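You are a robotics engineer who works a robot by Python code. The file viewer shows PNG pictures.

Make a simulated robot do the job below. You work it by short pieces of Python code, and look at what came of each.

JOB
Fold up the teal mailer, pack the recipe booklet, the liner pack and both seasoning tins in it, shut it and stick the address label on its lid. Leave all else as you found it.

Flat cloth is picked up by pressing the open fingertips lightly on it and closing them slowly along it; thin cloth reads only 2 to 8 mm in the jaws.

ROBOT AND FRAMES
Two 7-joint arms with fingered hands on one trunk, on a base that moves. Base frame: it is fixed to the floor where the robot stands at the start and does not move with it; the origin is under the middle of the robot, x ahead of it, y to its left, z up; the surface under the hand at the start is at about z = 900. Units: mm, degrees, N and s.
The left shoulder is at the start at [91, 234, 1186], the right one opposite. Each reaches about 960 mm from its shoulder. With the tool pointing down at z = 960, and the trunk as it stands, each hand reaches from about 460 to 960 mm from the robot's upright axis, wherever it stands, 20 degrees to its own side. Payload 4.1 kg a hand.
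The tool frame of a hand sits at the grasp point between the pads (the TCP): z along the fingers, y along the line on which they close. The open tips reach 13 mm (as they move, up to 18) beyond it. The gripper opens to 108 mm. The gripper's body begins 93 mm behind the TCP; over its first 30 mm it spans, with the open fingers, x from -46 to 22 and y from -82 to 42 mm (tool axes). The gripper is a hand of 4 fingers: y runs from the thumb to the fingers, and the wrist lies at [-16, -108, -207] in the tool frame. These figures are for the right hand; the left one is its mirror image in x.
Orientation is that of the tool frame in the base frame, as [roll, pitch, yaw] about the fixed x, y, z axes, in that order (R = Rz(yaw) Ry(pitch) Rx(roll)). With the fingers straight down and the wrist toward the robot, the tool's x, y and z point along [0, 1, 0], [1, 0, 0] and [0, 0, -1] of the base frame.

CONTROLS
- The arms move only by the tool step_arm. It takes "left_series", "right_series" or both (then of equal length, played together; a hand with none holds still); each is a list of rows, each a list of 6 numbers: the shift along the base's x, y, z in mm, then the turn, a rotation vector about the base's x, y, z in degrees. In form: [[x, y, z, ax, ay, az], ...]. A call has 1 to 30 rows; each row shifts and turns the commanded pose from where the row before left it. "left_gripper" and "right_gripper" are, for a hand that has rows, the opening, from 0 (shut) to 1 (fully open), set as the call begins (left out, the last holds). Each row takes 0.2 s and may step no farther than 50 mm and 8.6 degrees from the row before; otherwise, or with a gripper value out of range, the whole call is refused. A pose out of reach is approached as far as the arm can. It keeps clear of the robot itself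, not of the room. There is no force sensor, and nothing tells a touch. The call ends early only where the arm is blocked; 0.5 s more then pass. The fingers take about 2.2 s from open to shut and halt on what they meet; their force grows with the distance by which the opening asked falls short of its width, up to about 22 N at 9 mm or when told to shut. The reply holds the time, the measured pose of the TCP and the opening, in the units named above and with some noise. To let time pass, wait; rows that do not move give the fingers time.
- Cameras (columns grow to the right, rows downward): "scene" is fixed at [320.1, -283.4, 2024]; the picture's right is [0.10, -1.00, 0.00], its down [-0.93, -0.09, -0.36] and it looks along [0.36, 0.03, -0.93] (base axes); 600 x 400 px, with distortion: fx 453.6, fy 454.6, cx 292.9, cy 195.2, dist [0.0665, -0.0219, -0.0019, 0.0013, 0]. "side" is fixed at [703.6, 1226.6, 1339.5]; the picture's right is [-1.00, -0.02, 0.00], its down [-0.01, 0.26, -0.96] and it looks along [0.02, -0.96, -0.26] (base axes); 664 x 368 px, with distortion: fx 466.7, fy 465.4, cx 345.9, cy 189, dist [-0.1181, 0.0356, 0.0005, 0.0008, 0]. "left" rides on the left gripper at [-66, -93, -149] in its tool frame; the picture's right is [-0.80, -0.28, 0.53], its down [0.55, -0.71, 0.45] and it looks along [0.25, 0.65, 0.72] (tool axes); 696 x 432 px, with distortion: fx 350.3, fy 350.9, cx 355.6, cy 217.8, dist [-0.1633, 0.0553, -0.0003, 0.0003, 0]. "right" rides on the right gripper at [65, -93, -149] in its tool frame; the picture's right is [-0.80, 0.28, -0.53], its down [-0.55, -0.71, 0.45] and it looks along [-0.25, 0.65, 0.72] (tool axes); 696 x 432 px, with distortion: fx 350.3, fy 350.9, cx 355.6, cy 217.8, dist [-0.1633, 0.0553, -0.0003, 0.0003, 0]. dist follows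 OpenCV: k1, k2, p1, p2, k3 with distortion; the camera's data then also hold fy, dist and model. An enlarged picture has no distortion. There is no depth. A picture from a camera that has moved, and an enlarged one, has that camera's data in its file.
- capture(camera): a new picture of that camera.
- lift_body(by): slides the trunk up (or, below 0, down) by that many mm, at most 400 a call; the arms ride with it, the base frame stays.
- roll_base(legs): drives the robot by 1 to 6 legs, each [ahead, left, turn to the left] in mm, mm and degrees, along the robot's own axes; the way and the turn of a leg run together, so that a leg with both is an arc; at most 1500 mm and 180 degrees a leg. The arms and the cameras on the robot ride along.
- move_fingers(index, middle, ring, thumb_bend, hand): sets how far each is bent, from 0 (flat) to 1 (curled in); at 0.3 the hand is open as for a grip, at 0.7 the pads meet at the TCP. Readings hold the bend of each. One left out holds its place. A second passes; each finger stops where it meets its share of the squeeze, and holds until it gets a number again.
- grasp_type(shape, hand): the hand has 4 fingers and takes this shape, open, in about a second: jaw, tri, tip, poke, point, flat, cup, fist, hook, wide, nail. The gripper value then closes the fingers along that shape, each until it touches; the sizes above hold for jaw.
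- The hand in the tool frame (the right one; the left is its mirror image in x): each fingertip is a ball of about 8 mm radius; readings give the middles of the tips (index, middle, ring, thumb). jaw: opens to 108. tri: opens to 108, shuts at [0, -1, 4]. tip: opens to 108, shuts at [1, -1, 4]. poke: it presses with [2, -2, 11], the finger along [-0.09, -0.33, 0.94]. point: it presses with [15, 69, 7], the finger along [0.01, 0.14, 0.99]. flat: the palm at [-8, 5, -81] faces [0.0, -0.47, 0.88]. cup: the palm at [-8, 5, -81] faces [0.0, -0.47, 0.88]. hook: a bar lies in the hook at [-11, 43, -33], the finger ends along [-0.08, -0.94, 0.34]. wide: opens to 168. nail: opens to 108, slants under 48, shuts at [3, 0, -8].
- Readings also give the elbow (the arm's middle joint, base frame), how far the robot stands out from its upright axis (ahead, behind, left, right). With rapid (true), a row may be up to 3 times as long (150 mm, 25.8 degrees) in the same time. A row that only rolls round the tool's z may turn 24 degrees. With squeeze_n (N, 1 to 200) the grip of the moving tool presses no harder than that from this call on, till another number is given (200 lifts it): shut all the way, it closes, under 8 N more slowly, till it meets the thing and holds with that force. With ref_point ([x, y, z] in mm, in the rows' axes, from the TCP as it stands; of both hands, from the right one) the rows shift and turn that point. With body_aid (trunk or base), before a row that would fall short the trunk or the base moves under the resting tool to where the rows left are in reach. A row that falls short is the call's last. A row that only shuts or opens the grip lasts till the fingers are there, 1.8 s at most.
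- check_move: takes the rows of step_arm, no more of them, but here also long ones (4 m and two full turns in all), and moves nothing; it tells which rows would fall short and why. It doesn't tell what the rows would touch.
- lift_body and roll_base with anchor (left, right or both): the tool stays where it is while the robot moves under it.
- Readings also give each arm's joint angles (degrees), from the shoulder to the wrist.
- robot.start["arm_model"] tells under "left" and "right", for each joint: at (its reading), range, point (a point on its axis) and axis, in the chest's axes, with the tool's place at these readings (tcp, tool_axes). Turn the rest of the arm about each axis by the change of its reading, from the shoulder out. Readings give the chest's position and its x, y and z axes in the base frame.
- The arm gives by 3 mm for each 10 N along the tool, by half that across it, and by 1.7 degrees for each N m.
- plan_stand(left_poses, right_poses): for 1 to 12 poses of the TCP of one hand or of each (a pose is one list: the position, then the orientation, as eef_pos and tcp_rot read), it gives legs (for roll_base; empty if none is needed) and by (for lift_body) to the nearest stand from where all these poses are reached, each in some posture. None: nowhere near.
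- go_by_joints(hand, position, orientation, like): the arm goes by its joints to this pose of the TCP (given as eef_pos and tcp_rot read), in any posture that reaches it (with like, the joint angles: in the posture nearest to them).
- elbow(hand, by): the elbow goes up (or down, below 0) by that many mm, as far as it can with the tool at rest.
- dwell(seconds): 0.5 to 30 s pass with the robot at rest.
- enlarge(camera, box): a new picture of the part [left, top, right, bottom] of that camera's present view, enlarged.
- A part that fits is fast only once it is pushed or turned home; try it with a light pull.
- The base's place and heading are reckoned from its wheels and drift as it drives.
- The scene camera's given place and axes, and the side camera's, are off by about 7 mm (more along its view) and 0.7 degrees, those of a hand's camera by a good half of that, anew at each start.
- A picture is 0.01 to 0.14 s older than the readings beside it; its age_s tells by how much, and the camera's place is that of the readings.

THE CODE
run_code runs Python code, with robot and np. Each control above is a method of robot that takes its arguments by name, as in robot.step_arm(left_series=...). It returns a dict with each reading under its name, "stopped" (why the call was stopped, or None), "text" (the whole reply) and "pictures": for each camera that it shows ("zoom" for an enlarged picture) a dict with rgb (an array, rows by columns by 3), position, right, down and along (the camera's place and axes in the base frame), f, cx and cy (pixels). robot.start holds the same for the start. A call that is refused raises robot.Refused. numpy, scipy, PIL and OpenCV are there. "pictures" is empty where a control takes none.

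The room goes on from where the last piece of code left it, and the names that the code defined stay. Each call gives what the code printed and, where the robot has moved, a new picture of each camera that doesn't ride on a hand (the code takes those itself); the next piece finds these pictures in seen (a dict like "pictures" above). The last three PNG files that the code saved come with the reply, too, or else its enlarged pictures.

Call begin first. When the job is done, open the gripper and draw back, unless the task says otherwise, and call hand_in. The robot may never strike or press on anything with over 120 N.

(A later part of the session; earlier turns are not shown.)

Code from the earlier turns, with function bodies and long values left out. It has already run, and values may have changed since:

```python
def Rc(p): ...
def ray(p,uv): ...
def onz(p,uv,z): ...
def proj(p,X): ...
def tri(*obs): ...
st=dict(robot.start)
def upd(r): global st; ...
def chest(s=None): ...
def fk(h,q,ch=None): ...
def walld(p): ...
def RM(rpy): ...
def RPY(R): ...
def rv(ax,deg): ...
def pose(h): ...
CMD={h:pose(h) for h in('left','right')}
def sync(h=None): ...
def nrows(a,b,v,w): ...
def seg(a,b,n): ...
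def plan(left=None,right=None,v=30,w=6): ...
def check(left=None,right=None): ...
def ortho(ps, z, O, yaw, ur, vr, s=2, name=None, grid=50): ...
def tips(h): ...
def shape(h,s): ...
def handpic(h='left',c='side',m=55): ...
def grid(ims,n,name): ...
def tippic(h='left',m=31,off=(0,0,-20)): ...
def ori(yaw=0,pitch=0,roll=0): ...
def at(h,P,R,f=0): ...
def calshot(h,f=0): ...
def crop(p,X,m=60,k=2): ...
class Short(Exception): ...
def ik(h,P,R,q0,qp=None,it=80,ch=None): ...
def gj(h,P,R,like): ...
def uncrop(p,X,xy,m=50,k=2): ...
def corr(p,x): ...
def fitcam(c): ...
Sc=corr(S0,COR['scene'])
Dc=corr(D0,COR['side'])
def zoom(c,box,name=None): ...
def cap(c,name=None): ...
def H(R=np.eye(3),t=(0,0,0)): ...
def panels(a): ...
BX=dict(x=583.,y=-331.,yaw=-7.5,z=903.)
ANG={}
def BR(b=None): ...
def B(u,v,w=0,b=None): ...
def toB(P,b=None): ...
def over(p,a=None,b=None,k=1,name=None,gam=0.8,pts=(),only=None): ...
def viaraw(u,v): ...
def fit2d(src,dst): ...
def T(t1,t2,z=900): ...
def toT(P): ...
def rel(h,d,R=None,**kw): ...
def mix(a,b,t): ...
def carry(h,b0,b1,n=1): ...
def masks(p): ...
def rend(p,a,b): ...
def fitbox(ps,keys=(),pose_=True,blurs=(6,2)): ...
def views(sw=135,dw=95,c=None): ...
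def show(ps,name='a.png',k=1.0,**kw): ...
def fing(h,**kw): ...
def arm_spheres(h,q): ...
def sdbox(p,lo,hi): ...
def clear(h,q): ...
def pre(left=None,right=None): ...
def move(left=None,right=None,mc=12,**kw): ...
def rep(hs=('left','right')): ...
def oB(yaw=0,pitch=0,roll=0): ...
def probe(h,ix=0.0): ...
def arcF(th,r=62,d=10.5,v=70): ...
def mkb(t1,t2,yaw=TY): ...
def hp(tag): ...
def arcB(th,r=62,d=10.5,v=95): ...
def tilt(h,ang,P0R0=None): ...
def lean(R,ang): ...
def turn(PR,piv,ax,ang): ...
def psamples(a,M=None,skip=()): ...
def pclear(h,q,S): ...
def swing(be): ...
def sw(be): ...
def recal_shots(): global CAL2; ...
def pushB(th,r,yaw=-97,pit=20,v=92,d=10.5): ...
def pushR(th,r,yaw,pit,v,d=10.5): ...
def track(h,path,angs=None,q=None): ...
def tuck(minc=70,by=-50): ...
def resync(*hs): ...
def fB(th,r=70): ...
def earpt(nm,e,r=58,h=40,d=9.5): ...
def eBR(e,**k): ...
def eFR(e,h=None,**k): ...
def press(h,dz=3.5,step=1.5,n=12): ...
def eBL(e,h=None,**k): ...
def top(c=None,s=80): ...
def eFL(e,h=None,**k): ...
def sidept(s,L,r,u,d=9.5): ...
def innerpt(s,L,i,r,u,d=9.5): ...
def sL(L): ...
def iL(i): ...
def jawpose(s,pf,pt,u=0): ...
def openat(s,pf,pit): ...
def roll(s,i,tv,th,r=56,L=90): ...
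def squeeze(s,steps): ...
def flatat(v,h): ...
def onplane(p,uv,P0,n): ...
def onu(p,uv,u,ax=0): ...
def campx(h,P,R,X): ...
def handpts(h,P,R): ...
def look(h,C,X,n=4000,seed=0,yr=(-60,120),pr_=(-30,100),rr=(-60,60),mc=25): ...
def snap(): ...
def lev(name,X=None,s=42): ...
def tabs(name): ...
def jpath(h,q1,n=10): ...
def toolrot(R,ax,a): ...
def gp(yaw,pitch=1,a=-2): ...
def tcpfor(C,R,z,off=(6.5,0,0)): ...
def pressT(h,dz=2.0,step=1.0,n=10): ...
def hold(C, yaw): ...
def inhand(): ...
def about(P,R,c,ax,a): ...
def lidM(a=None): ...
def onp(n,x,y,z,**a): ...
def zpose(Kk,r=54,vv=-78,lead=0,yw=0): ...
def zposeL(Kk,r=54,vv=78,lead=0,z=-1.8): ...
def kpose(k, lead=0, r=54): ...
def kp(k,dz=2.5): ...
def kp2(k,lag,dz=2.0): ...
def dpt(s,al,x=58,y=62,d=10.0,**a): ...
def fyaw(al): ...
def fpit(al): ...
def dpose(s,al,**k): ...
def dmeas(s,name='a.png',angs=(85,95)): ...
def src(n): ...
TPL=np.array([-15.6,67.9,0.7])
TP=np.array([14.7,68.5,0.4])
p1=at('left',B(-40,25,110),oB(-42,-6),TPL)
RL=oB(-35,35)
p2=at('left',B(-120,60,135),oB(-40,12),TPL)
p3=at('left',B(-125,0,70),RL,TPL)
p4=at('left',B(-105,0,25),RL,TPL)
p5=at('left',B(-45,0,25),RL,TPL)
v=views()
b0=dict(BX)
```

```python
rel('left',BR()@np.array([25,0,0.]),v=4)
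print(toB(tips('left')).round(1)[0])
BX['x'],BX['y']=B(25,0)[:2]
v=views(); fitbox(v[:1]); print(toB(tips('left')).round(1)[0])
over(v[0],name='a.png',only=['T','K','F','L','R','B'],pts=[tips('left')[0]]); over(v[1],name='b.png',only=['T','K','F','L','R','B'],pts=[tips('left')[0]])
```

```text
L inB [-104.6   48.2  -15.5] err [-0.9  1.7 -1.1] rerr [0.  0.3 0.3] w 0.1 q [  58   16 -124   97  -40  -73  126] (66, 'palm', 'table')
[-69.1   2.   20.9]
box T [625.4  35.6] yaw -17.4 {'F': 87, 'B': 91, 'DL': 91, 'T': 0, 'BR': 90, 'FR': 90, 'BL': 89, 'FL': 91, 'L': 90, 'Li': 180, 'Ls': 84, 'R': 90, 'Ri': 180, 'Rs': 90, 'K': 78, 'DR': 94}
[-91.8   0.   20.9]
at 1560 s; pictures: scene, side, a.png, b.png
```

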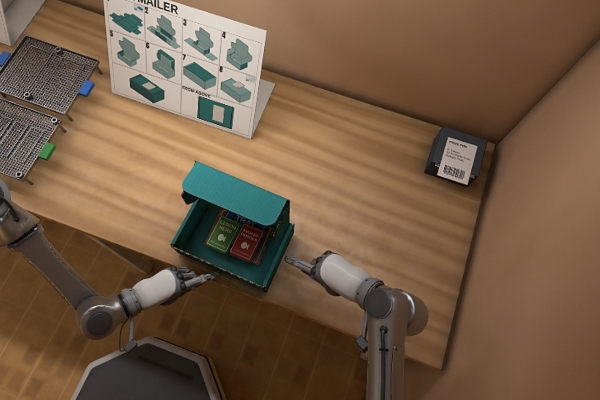

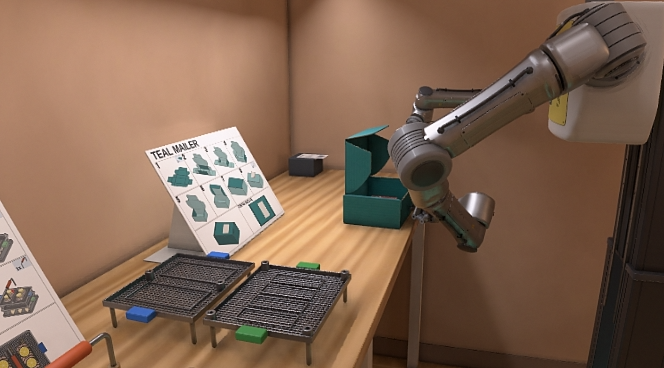

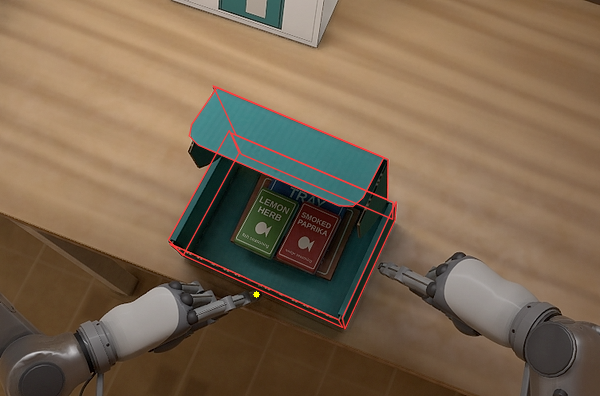

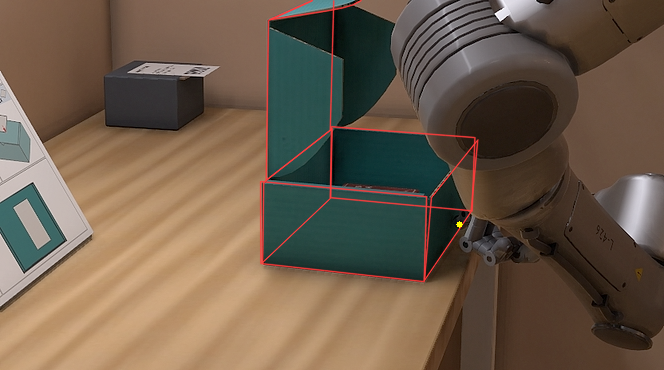

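```python
PS=[(15,68,0,8),(15,64,-26,10),(14,60,-50,11),(13,50,-80,12),(11,34,-29,8),(5,8,-42,11),(0,-22,-55,13),(-5,-40,-90,16),(-10,30,-40,14),(-28,30,-45,14)]
def dense(a,names=None,step=4):
    out=[]
    from matplotlib.path import Path as _P
    return out
def psd(a,names=('T','K','DL','DR','F','B','L','R')):
    out=[]
    for n,P in panels(a).items():
        if n not in names: continue
        c=P.mean(0); E=np.concatenate([np.linspace(P[i],P[(i+1)%len(P)],40) for i in range(len(P))])
        Q=np.concatenate([c+(E-c)*t for t in np.linspace(0.04,1,25)])
        out.append((n,Q@BR().T+B(0,0,0)))
    return out
def pcl(h,P,R,a,S=PS,skip=1):
    s=1 if h=='right' else -1; SS=psd(a)
    return min((round(float(np.linalg.norm(Q-(P+R@np.array([s*x,y,z])),axis=1).min()-r)),i+skip,n) for i,(x,y,z,r) in enumerate(S[skip:]) for n,Q in SS)
V_=BR()[:,1]
def lidpose(Ta,x=138,y=-15,gap=0,yaw=55,pitch=10,ln=17):
    p,_=onp('T',x,y,-10.5-gap,T=Ta)
    R=rv(V_,ln*(1-Ta/90))@oB(yaw,pitch)
    return at('right',p,R,TP)
q=np.array(st['right_joint angles'])
for Ta in(0,15,30,45,60,75):
    P,R=lidpose(Ta); q,e,pts=ik('right',P,R,q)
    print(Ta,toB(P+R@TP).round(),(BR().T@R[:,2]).round(2),np.round(q),round(e,1),clear('right',q),pcl('right',P,R,dict(ANG,T=Ta)),round(np.linalg.norm(pts[5]-pts[1])))
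```

```text
0 [ 88. -15. 221.] [-0.2  0.1 -1. ] [ 45.  65. -39. 105.  96. -63.  -6.] 0.0 (130, 'elbow', 'rwall') (0, 4, 'K') 543
15 [ 52. -15. 218.] [-0.1  0.1 -1. ] [ 40.  69. -38. 114.  92. -58.  -3.] 0.0 (109, 'elbow', 'rwall') (3, 4, 'T') 501
30 [ 18. -15. 206.] [-0.1  0.1 -1. ] [ 34.  73. -37. 122.  87. -52.   0.] 0.0 (94, 'elbow', 'rwall') (8, 4, 'K') 464
45 [-12. -15. 186.] [-0.1  0.1 -1. ] [ 27.  75. -38. 128.  79. -46.   3.] 0.0 (84, 'elbow', 'rwall') (12, 4, 'K') 433
60 [-36. -15. 159.] [ 0.   0.1 -1. ] [ 20.  75. -38. 131.  69. -41.   5.] 0.0 (79, 'elbow', 'rwall') (17, 4, 'K') 414
75 [-51. -15. 126.] [ 0.1  0.1 -1. ] [ 14.  73. -39. 132.  59. -37.   6.] 0.0 (81, 'elbow', 'rwall') (22, 4, 'K') 408
at 1560 s; pictures: none, as the robot has not moved
```

```python
def lidpose(Ta,x=140,y=-15,gap=0,pitch=6,ln=17):
    p,_=onp('T',x,y,-10.5-gap,T=Ta)
    R=rv(V_,ln*(1-Ta/90))@oB(80-25*min(1,Ta/45),pitch)
    return at('right',p,R,TP)
q=np.array(st['right_joint angles'])
for Ta in(0,15,30,45,60,75):
    P,R=lidpose(Ta); q,e,pts=ik('right',P,R,q)
    print(Ta,toB(P+R@TP).round(),(BR().T@R[:,2]).round(2),np.round(q),round(e,1),clear('right',q),pcl('right',P,R,dict(ANG,T=Ta)),round(np.linalg.norm(pts[5]-pts[1])))
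print(toB(tips('right'))[0], BR().T@pose('right')[1])
R0=lidpose(0)[1]
w1=at('right',B(0,-190,170),pose('right')[1],TP); w2=at('right',B(110,-170,240),R0,TP); w3=at('right',B(110,-15,240),R0,TP); w4=lidpose(0,gap=8)
track('right',[w1,w2,w3,w4])
```

```text
0 [ 88. -15. 223.] [-0.3  0.1 -1. ] [ 54.  54. -38.  79. 110. -84. -40.] 0.0 (187, 'elbow', 'rwall') (9, 1, 'K') 634
15 [ 52. -15. 220.] [-0.2  0.1 -1. ] [ 46.  63. -37. 100. 106. -72. -26.] 0.0 (139, 'elbow', 'rwall') (10, 4, 'K') 563
30 [ 17. -15. 208.] [-0.1  0.1 -1. ] [ 38.  70. -37. 116.  96. -61. -12.] 0.0 (106, 'elbow', 'rwall') (13, 4, 'K') 495
45 [-13. -15. 187.] [-0.1  0.1 -1. ] [ 30.  75. -39. 128.  80. -51.   5.] 0.0 (87, 'elbow', 'rwall') (16, 4, 'K') 434
60 [-37. -15. 160.] [-0.   0.1 -1. ] [ 24.  75. -40. 132.  70. -46.   7.] 0.0 (81, 'elbow', 'rwall') (20, 4, 'K') 412
75 [-53. -15. 127.] [ 0.   0.1 -1. ] [ 17.  74. -41. 133.  60. -42.   8.] 0.0 (82, 'elbow', 'rwall') (25, 1, 'T') 403
[ -15.8 -150.6  142.7] [[-1.   0.2  0.1]
 [ 0.3  0.9  0.4]
 [-0.   0.4 -0.9]]
0 [ 15  68 -11  88 124 -70 -74] 0.0 (80, 'wrist', 'rwall') (154, 'palm', 'K')
1 [  59   55  -33   52  109 -101  -61] 0.0 (130, 'wrist', 'rwall') (142, 'palm', 'T')
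2 [ 57  51 -35  73 108 -89 -41] 0.0 (207, 'elbow', 'rwall') (85, 'palm', 'K')
3 [ 54  52 -35  77 108 -87 -41] 0.0 (197, 'elbow', 'rwall') (64, 'palm', 'K')
at 1560 s; pictures: none, as the robot has not moved
```

```python
w2=at('right',B(115,-150,235),rv(V_,10)@oB(72,8),TP); w3=at('right',B(112,-15,235),R0,TP)
track('right',[w1,w2,w3,w4])
for p in(w1,w2,w3,w4): move(right=p,quiet=True)
rep(); print(toB(tips('right')).round(1))
def shw(a=None,only=('T','K','F','L','R','B','DL','DR'),sw=135,dw=115,c=None):
    v=views(sw,dw,c); pts=list(tips('left'))+list(tips('right'))
    over(v[0],a=a,name='a.png',only=only,pts=pts); over(v[1],a=a,name='b.png',only=only,pts=pts); return v
v=shw(c=B(20,0,90))
```

```text
0 [ 15  68 -11  88 124 -70 -74] 0.0 (80, 'wrist', 'rwall') (154, 'palm', 'K')
1 [ 48  62 -29  73 110 -84 -50] 0.0 (143, 'elbow', 'rwall') (122, 'palm', 'T')
2 [ 57  50 -36  72 108 -88 -42] 0.0 (208, 'elbow', 'rwall') (82, 'palm', 'K')
3 [ 54  52 -36  77 108 -86 -41] 0.0 (196, 'elbow', 'rwall') (64, 'palm', 'K')
L inB [-129.5   44.7  -14. ] err [-1.7  1.7  0.4] rerr [-0.1  0.2  0.4] w 103.7 q [  59   16 -124   97  -39  -73  126] (65, 'palm', 'table')
R inB [ 97.3 -82.3 215.2] err [ 1.3  2.1 -0.4] rerr [-0.  -0.1  0.3] w 0.0 q [ 53  52 -34  79 108 -86 -40] (193, 'elbow', 'rwall')
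[[  95.7  -13.2  223.3]
 [ 122.3  -96.9  270.3]
 [ 139.1 -105.1  271.5]
 [ 101.4  -50.3  247.6]]
at 1566 s; pictures: scene, side, a.png, b.png
```

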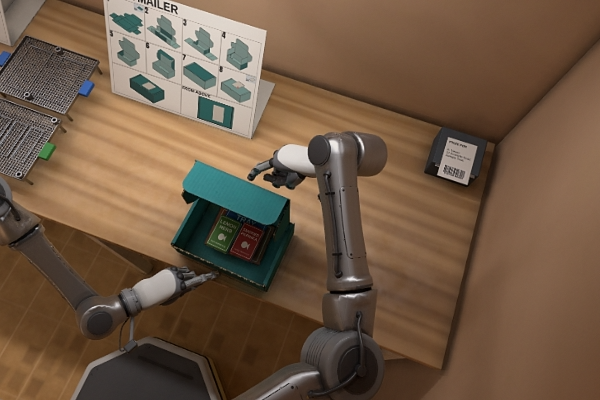

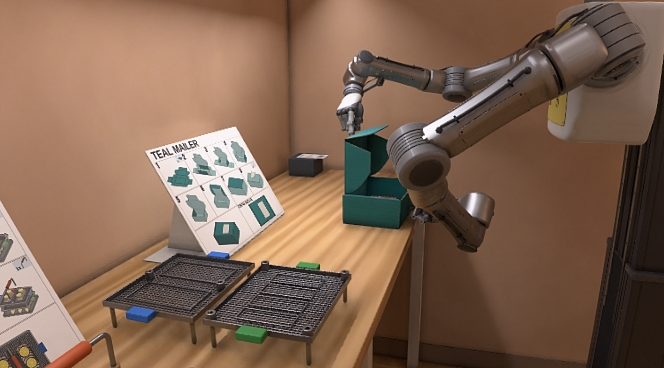

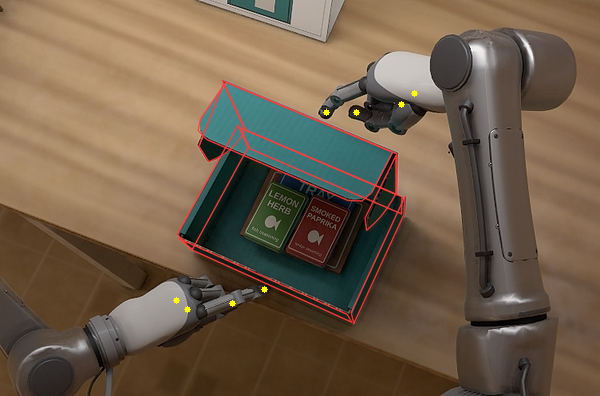

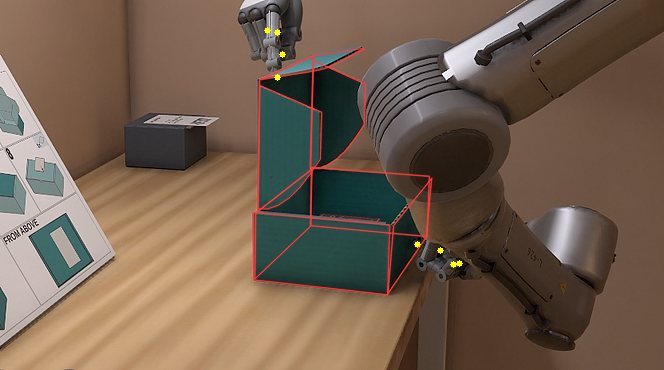

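```python
for Ta in(0,7,14,22): move(right=lidpose(Ta),v=6,w=3,quiet=True)
rep(); ANG['T']=22
v=shw(c=B(20,0,90))
```

```text
L inB [-129.7   44.8  -14. ] err [-1.8  1.8  0.4] rerr [0.1 0.2 0.3] w 103.7 q [  59   16 -124   97  -39  -73  127] (65, 'palm', 'table')
R inB [ 22.8 -82.  211.2] err [ 1.6  1.2 -0.4] rerr [ 0.  -0.1  0.2] w 104.1 q [ 40  65 -33 109 100 -69 -19] (123, 'elbow', 'rwall')
at 1570 s; pictures: scene, side, a.png, b.png
```

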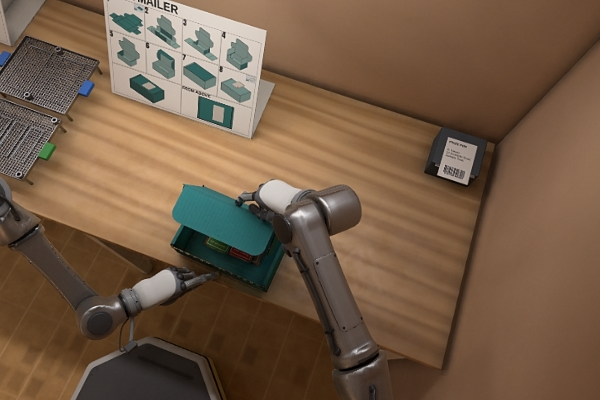

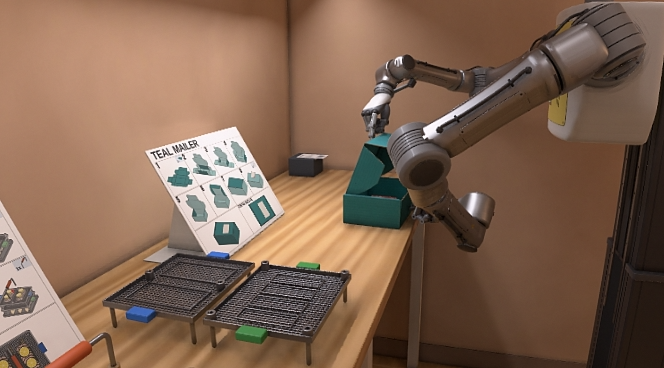

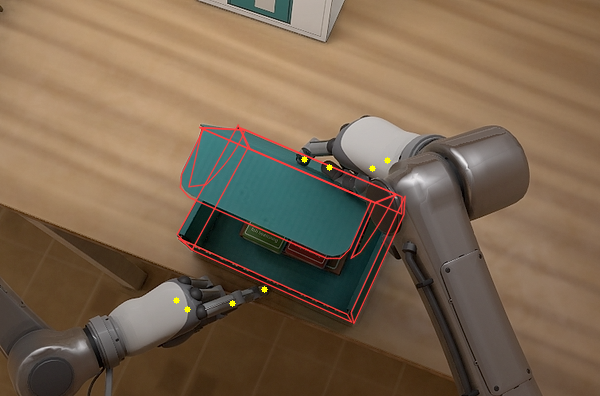

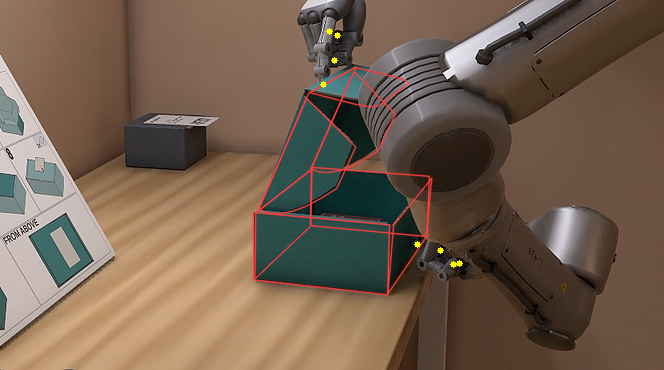

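```python
ANG['T']=20.5
pr=cap('right'); pl=cap('left')
over(pr,name='a.png',only=[],gam=0.65,k=1.3); over(pl,name='b.png',only=[],gam=0.65,k=1.3)
c=proj(Dc,B(40,110,100))[0]
z=zoom('side',[c[0]-45,c[1]-28,c[0]+45,c[1]+28]); over(z,name='c.png',only=[],gam=0.65)
```

```text
at 1570 s; pictures: a.png, b.png, c.png
```

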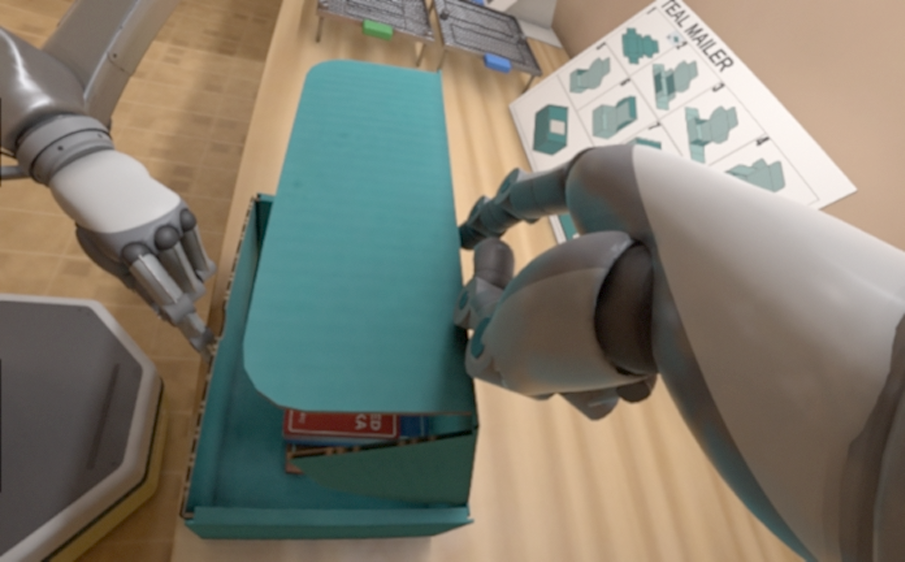

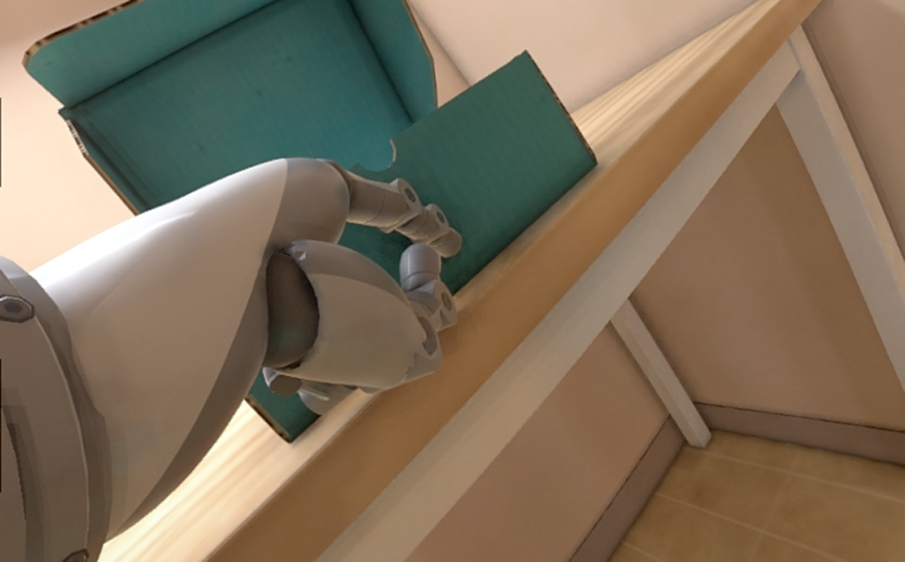

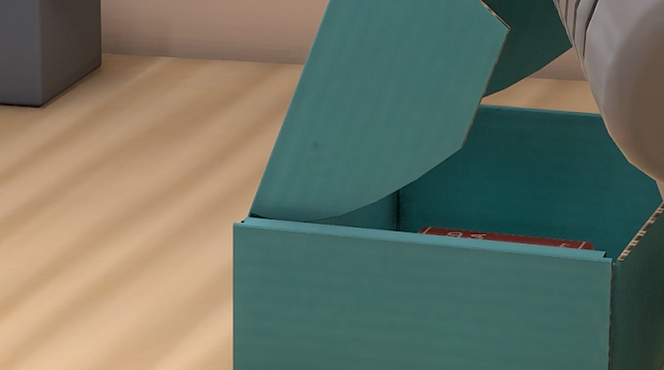

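```python
for Ta in(27,32): move(right=lidpose(Ta),v=3,w=2,quiet=True)
rep(); ANG['T']=30.5; print(st['right_fingertips'][0])
pr=cap('right'); over(pr,name='a.png',only=[],gam=0.65,k=1.3)
z=zoom('side',[c[0]-45,c[1]-28,c[0]+45,c[1]+28]); over(z,name='c.png',only=[],gam=0.65)
v=views(c=B(20,0,90)); over(v[0],name='b.png',only=('T','K','F','L','R','B'))
```

```text
L inB [-129.9   44.8  -13.9] err [-2.   1.9  0.5] rerr [-0.1  0.1  0.4] w 0.0 q [  59   16 -124   97  -39  -73  127] (67, 'palm', 'table')
R inB [ -6.7 -81.  202.2] err [ 0.7  1.  -0.3] rerr [ 0.3  0.3 -0.2] w 103.5 q [ 34  68 -32 118  93 -63  -9] (107, 'elbow', 'rwall')
[14.5, 67.9, -0.8]
at 1574 s; pictures: scene, side, a.png, c.png, b.png
```

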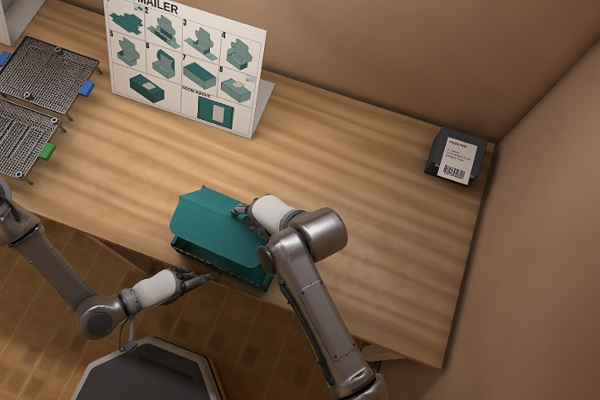

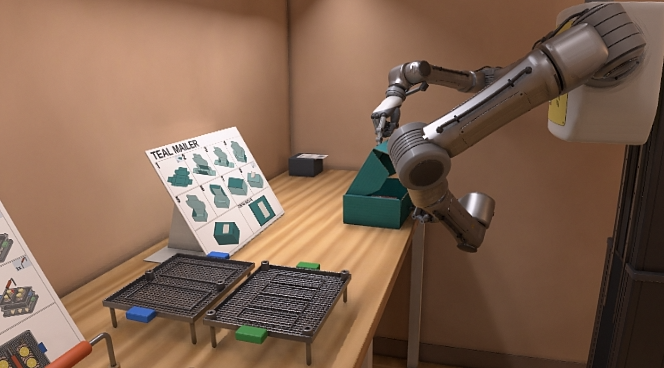

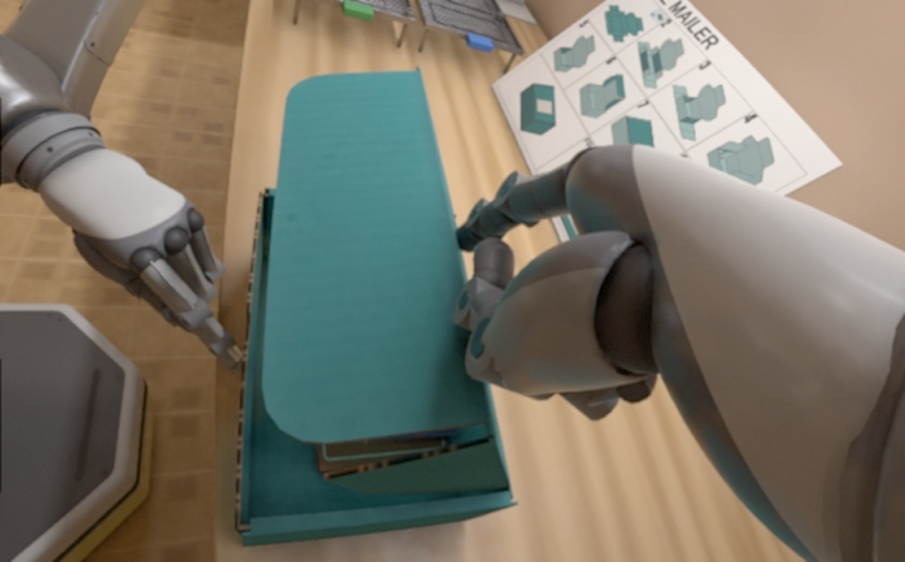

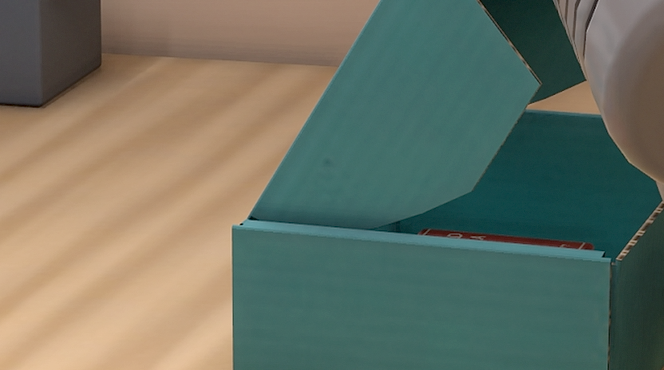

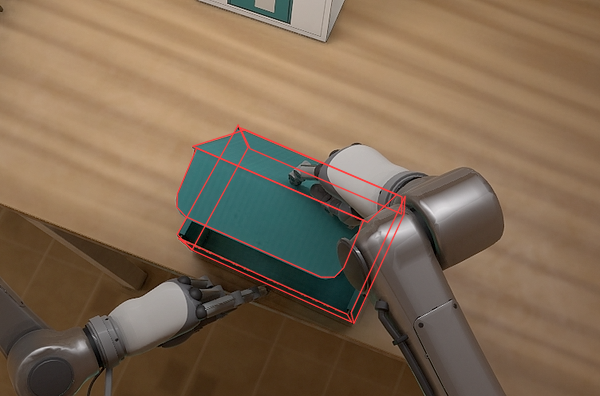

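```python
for Ta in(38,44,50,56): move(right=lidpose(Ta),v=4,w=2,quiet=True)
rep(); ANG['T']=54.5; print(st['right_fingertips'][0])
pr=cap('right'); over(pr,name='a.png',only=[],gam=0.65,k=1.3)
c=proj(Dc,B(0,110,100))[0]
z=zoom('side',[c[0]-55,c[1]-33,c[0]+55,c[1]+33]); over(z,name='c.png',only=['T','DL','K'],gam=0.65)
v=views(c=B(0,0,90)); over(v[0],name='b.png',only=('T','K','F','L','R','B'))
```

```text
L inB [-129.7   45.8  -15.7] err [-1.5  2.8 -1.3] rerr [-0.   0.2  0.3] w 0.4 q [  59   16 -124   97  -39  -73  127] (67, 'palm', 'table')
R inB [-58.6 -77.  163. ] err [ 1.4  2.  -0.8] rerr [0.4 0.2 0.1] w 0.1 q [ 21  72 -32 132  73 -53   5] (87, 'elbow', 'rwall')
[14.8, 66.3, 0.0]
at 1579 s; pictures: scene, side, a.png, c.png, b.png
```

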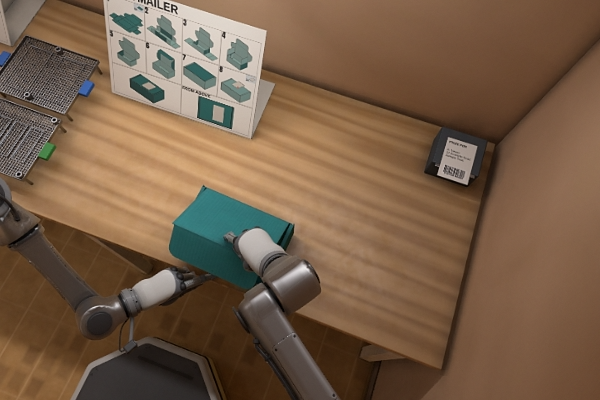

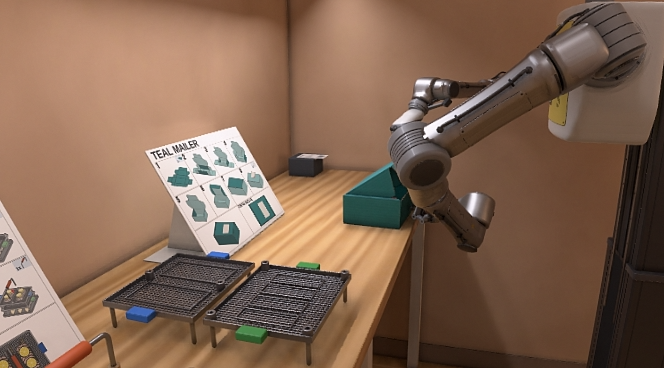

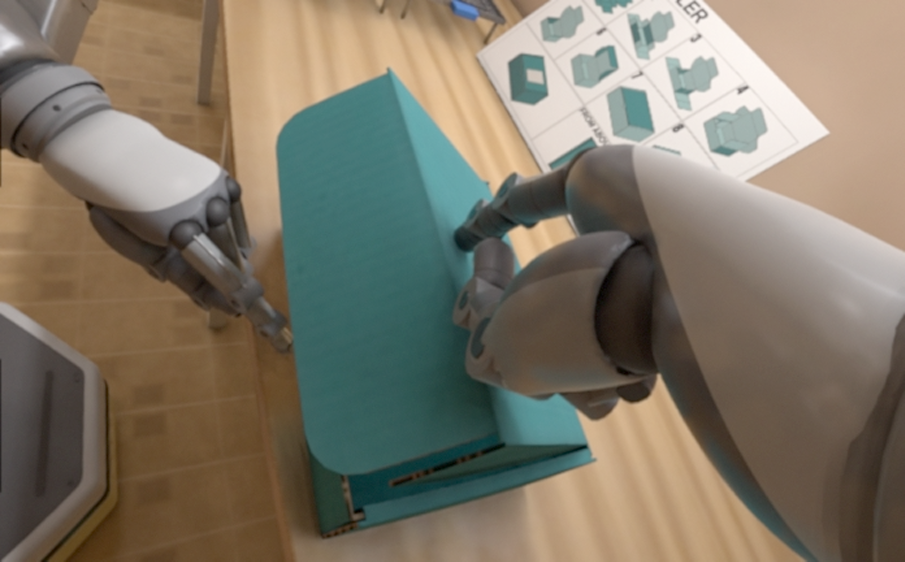

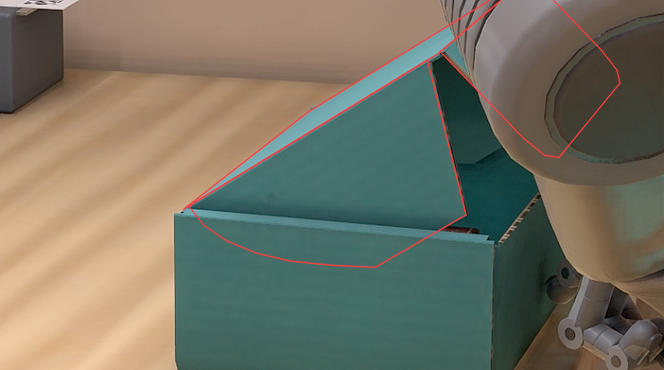

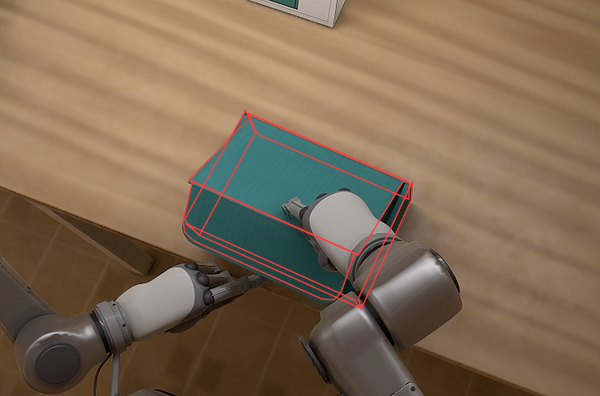

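```python
move(right=lidpose(56,x=126),v=5,quiet=True)
RL=oB(-30,35)
def tuckpose(Ta,K,r=62,y=8,gap=0,R=None):
    p,_=onp('K',r,y,-10.5-gap,T=Ta,K=K); return at('left',p,RL if R is None else R,TPL)
a1=at('left',B(-140,5,28),CMD['left'][1],TPL); a2=at('left',B(-150,8,140),RL,TPL); a3=tuckpose(54.5,78,gap=10)
track('left',[a1,a2,a3,tuckpose(54.5,108),tuckpose(66,105.5,r=45)],angs=[{},{},{},dict(K=108),dict(T=66,K=105)])
for p in(a1,a2,a3): move(left=p,quiet=True)
rep(); print(toB(tips('left')).round(1)[0],toB(tips('right')).round(1)[0])
def shw2(only=('T','K','F'),gam=0.65):
    pr=cap('right'); over(pr,name='a.png',only=[],gam=gam,k=1.3)
    c=proj(Dc,B(-20,60,100))[0]
    z=zoom('side',[c[0]-55,c[1]-33,c[0]+55,c[1]+33]); over(z,name='c.png',only=only,gam=gam)
    c=proj(Sc,B(0,0,90))[0]
    s=zoom('scene',[c[0]-120,c[1]-80,c[0]+120,c[1]+80]); over(s,name='b.png',only=('T','K','F','L','R','B'))
    return pr,s,z
o=shw2()
```

```text
0 [  56   16 -126  102  -41  -79  124] 0.0 (94, 'palm', 'table') (79, 'palm', 'K')
1 [  59   17 -119  121  -32  -94  111] 0.0 (159, 'elbow', 'racks') (110, 'palm', 'K')
2 [  63   19 -117  118  -30  -88  113] 0.0 (175, 'elbow', 'racks') (81, 'palm', 'K')
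3 [  62   20 -117  111  -30  -81  116] 0.0 (146, 'palm', 'table') (67, 'palm', 'K')
4 [  61   19 -118  109  -32  -81  117] 0.0 (135, 'palm', 'table') (61, 'palm', 'K')
L inB [-152.1   48.5  104.2] err [-2.8 -0.2 -1.3] rerr [ 0.1 -0.1 -0.1] w 0.4 q [  62   19 -117  119  -30  -89  112] (171, 'elbow', 'racks')
R inB [-48.4 -77.  155. ] err [-0.1  2.4 -1.2] rerr [0.2 0.1 0.2] w 0.0 q [ 22  70 -33 129  73 -53   4] (91, 'elbow', 'rwall')
[-111.8    7.3  143.1] [-21.4 -13.3 159. ]
at 1583 s; pictures: scene, side, a.png, c.png, b.png
```

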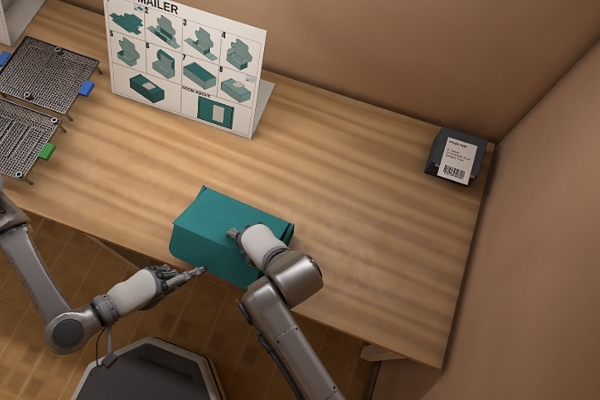

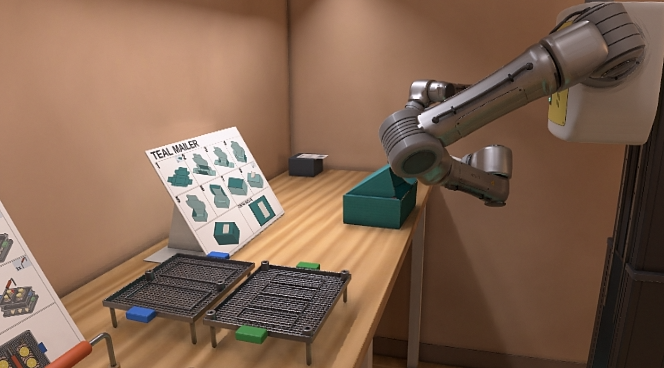

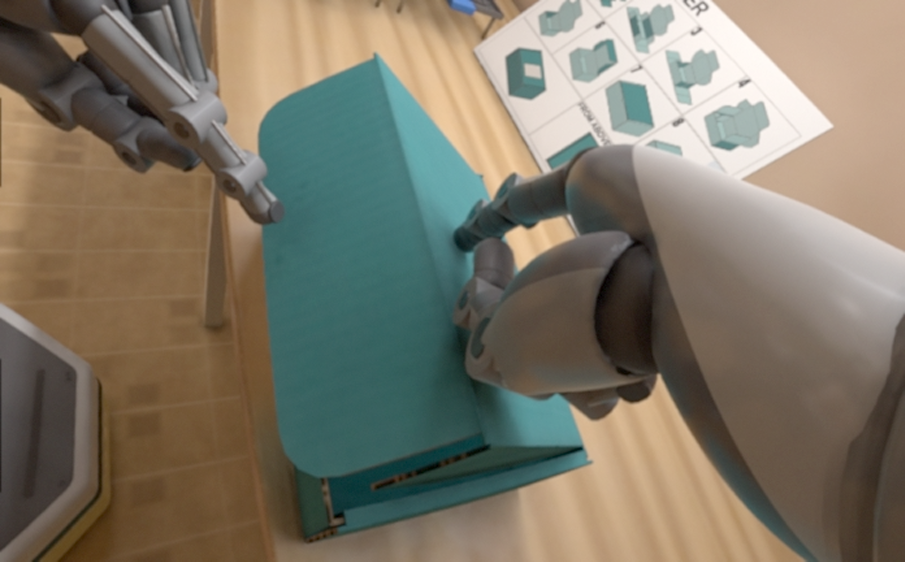

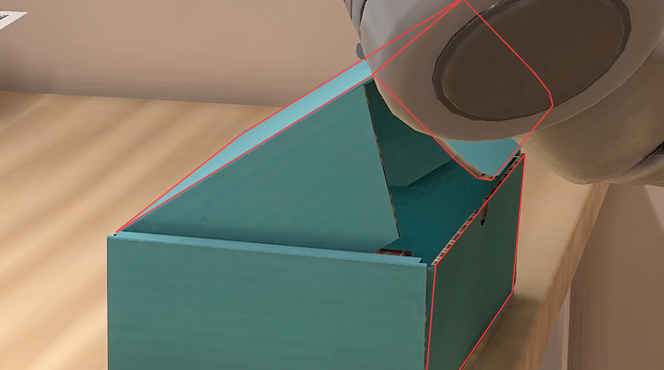

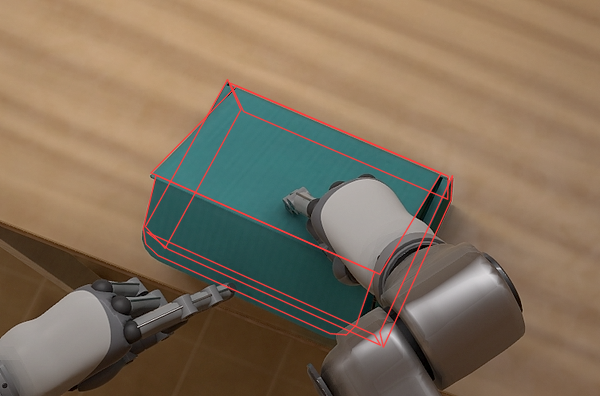

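```python
ANG['F']=89
for K in(78,84,90,96): move(left=tuckpose(54.5,K,r=60),v=3,quiet=True)
rep(); print(toB(tips('left')).round(1)[0],toB(tips('right')).round(1)[0]); ANG['K']=94
o=shw2()
```

```text
L inB [-130.    51.5   85.6] err [-1.   2.4 -0. ] rerr [-0.2 -0.3 -0.1] w 0.4 q [  62   20 -117  114  -31  -84  114] (162, 'palm', 'table')
R inB [-48.2 -77.8 154.7] err [-0.1  1.6 -1.5] rerr [0.3 0.2 0.4] w 103.4 q [ 22  70 -33 129  73 -53   3] (92, 'elbow', 'rwall')
[-89.8   9.4 125. ] [-21.6 -13.6 159.4]
Traceback (most recent call last):
  File "code243", line 5, in <module>
    o=shw2()
  File "code242", line 12, in shw2
    c=proj(Dc,B(-20,60,100))[0]
      ~~~~^^^^^^^^^^^^^^^^^^
  File "code4", line 18, in proj
    return cv2.projectPoints(c,np.zeros(3),np.zeros(3),K(p),d)[0][:,0]
                                                       ~^^^
TypeError: 'int' object is not callable
at 1587 s; pictures: scene, side, a.png
```

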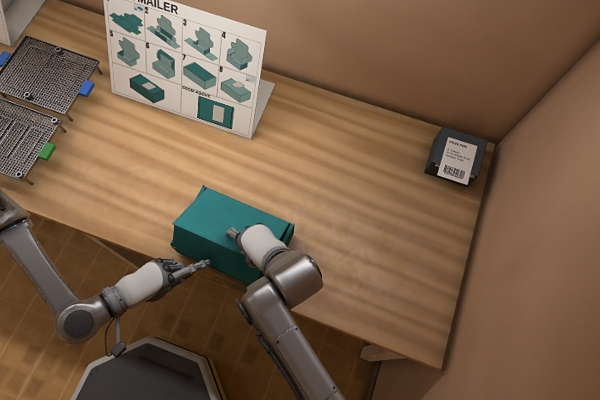

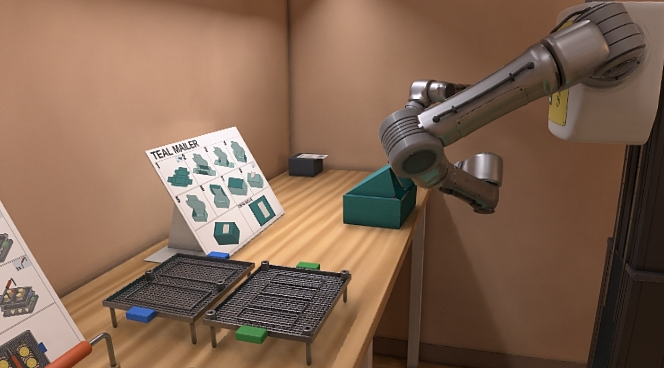

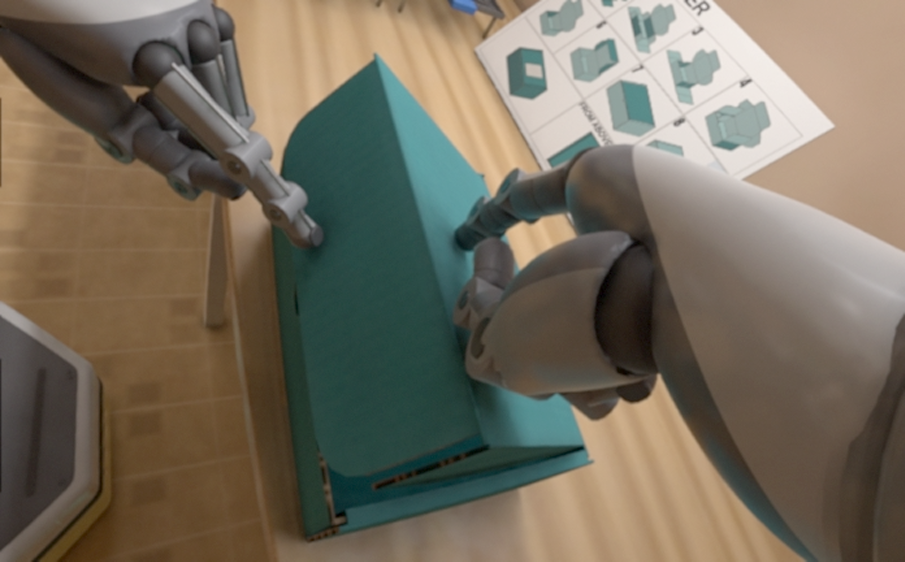

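```python
import linecache
lines=linecache.getlines('code4')
d=[l for l in lines if l.startswith('def K(')]; print(d)
exec(d[0]); print(K(Dc))
o=shw2()
```

```text
["def K(p): return np.array([[p['f'],0,p['cx']],[0,p.get('fy',p['f']),p['cy']],[0,0,1.]])\n"]
[[466.7   0.  345.9]
 [  0.  465.4 189. ]
 [  0.    0.    1. ]]
at 1587 s; pictures: a.png, c.png, b.png
```

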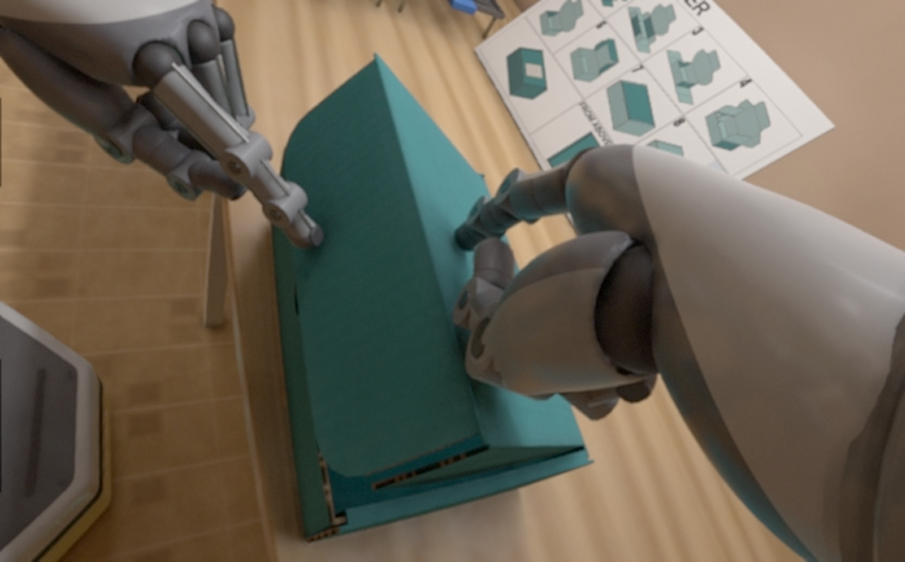

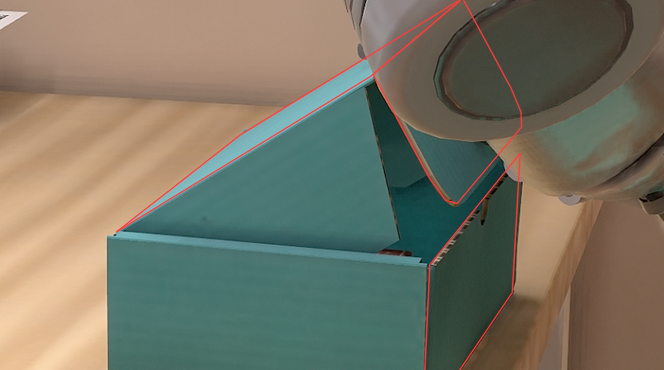

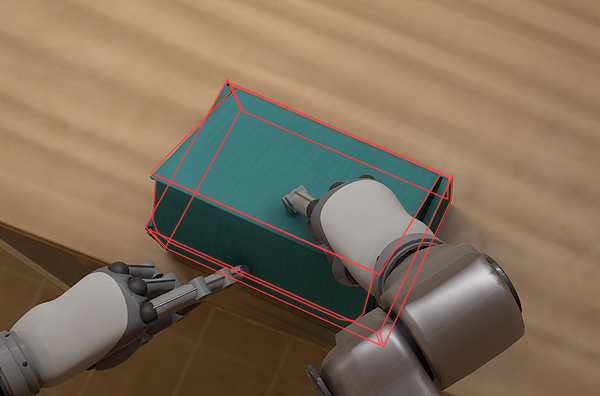

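```python
for kk in(101,106,111): move(left=tuckpose(54.5,kk,r=58),v=3,quiet=True)
rep(); print(toB(tips('left')).round(1)[0],toB(tips('right')).round(1)[0]); ANG['K']=108
o=shw2()
```

```text
L inB [-117.4   49.5   78.1] err [-3.1  0.9 -1.3] rerr [-0.4  0.1  0.1] w 0.0 q [  62   20 -116  112  -31  -82  116] (152, 'palm', 'table')
R inB [-48.1 -77.8 154.9] err [-0.   1.6 -1.3] rerr [0.3 0.1 0.2] w 103.6 q [ 22  70 -33 129  73 -53   3] (93, 'elbow', 'rwall')
[-76.2   8.4 117.5] [-21.8 -14.7 158.9]
at 1590 s; pictures: scene, side, a.png, c.png, b.png
```

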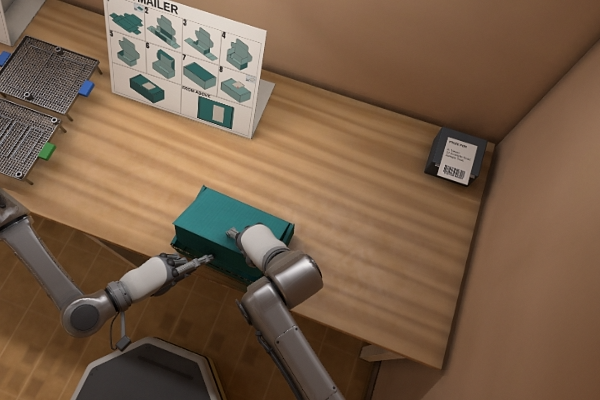

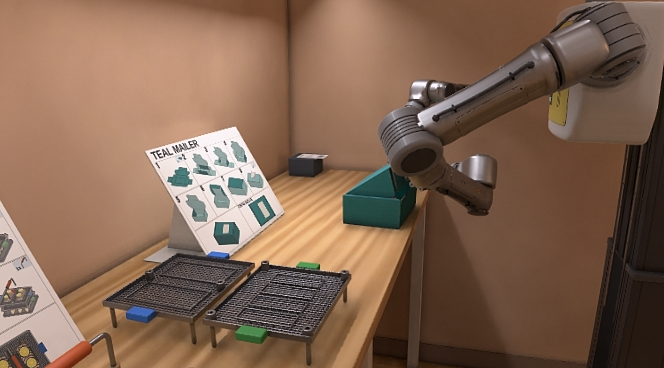

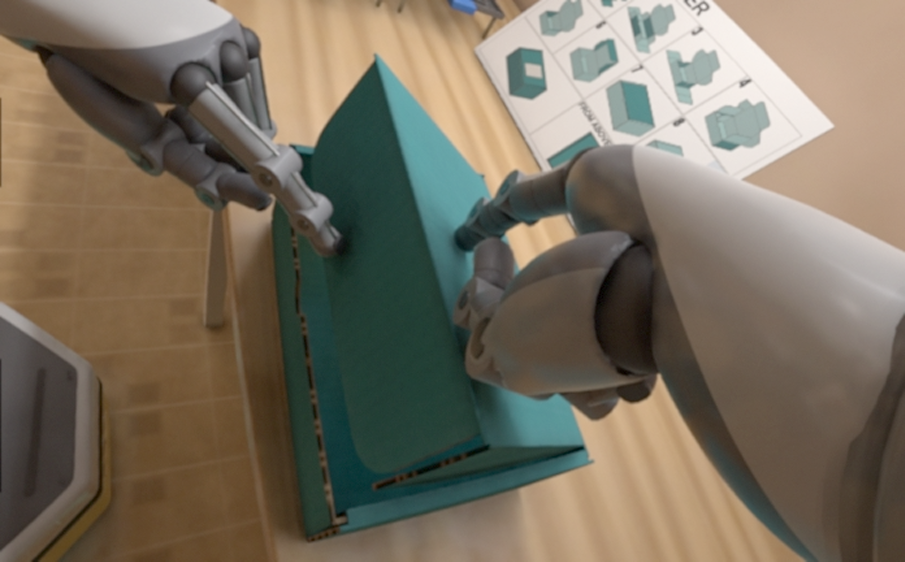

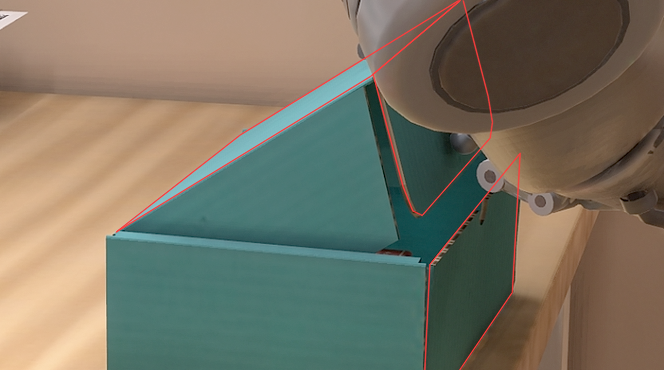

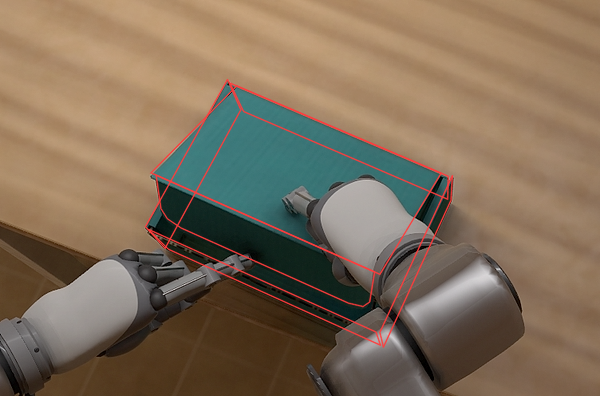

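```python
for Ta,kk,rr in((57.5,110.5,54),(60.5,110,49),(63.5,109,44),(67,108,38)):
    move(left=tuckpose(Ta,kk,r=rr),right=lidpose(Ta+1.5,x=126),v=3,quiet=True)
rep(); print(toB(tips('left')).round(1)[0],toB(tips('right')).round(1)[0]); ANG.update(T=67,K=105)
o=shw2()
```

```text
L inB [-123.3   51.4   64.4] err [-2.7  2.8 -1.5] rerr [-0.1  0.   0. ] w 0.0 q [  61   20 -118  110  -32  -82  117] (141, 'palm', 'table')
R inB [-61.6 -77.2 130.5] err [ 0.8  1.9 -1.1] rerr [ 0.1 -0.3 -0.1] w 0.1 q [ 17  69 -34 131  65 -50   4] (91, 'elbow', 'rwall')
[-82.4  10.9 103.2] [-34.4 -12.8 136.4]
at 1594 s; pictures: scene, side, a.png, c.png, b.png
```

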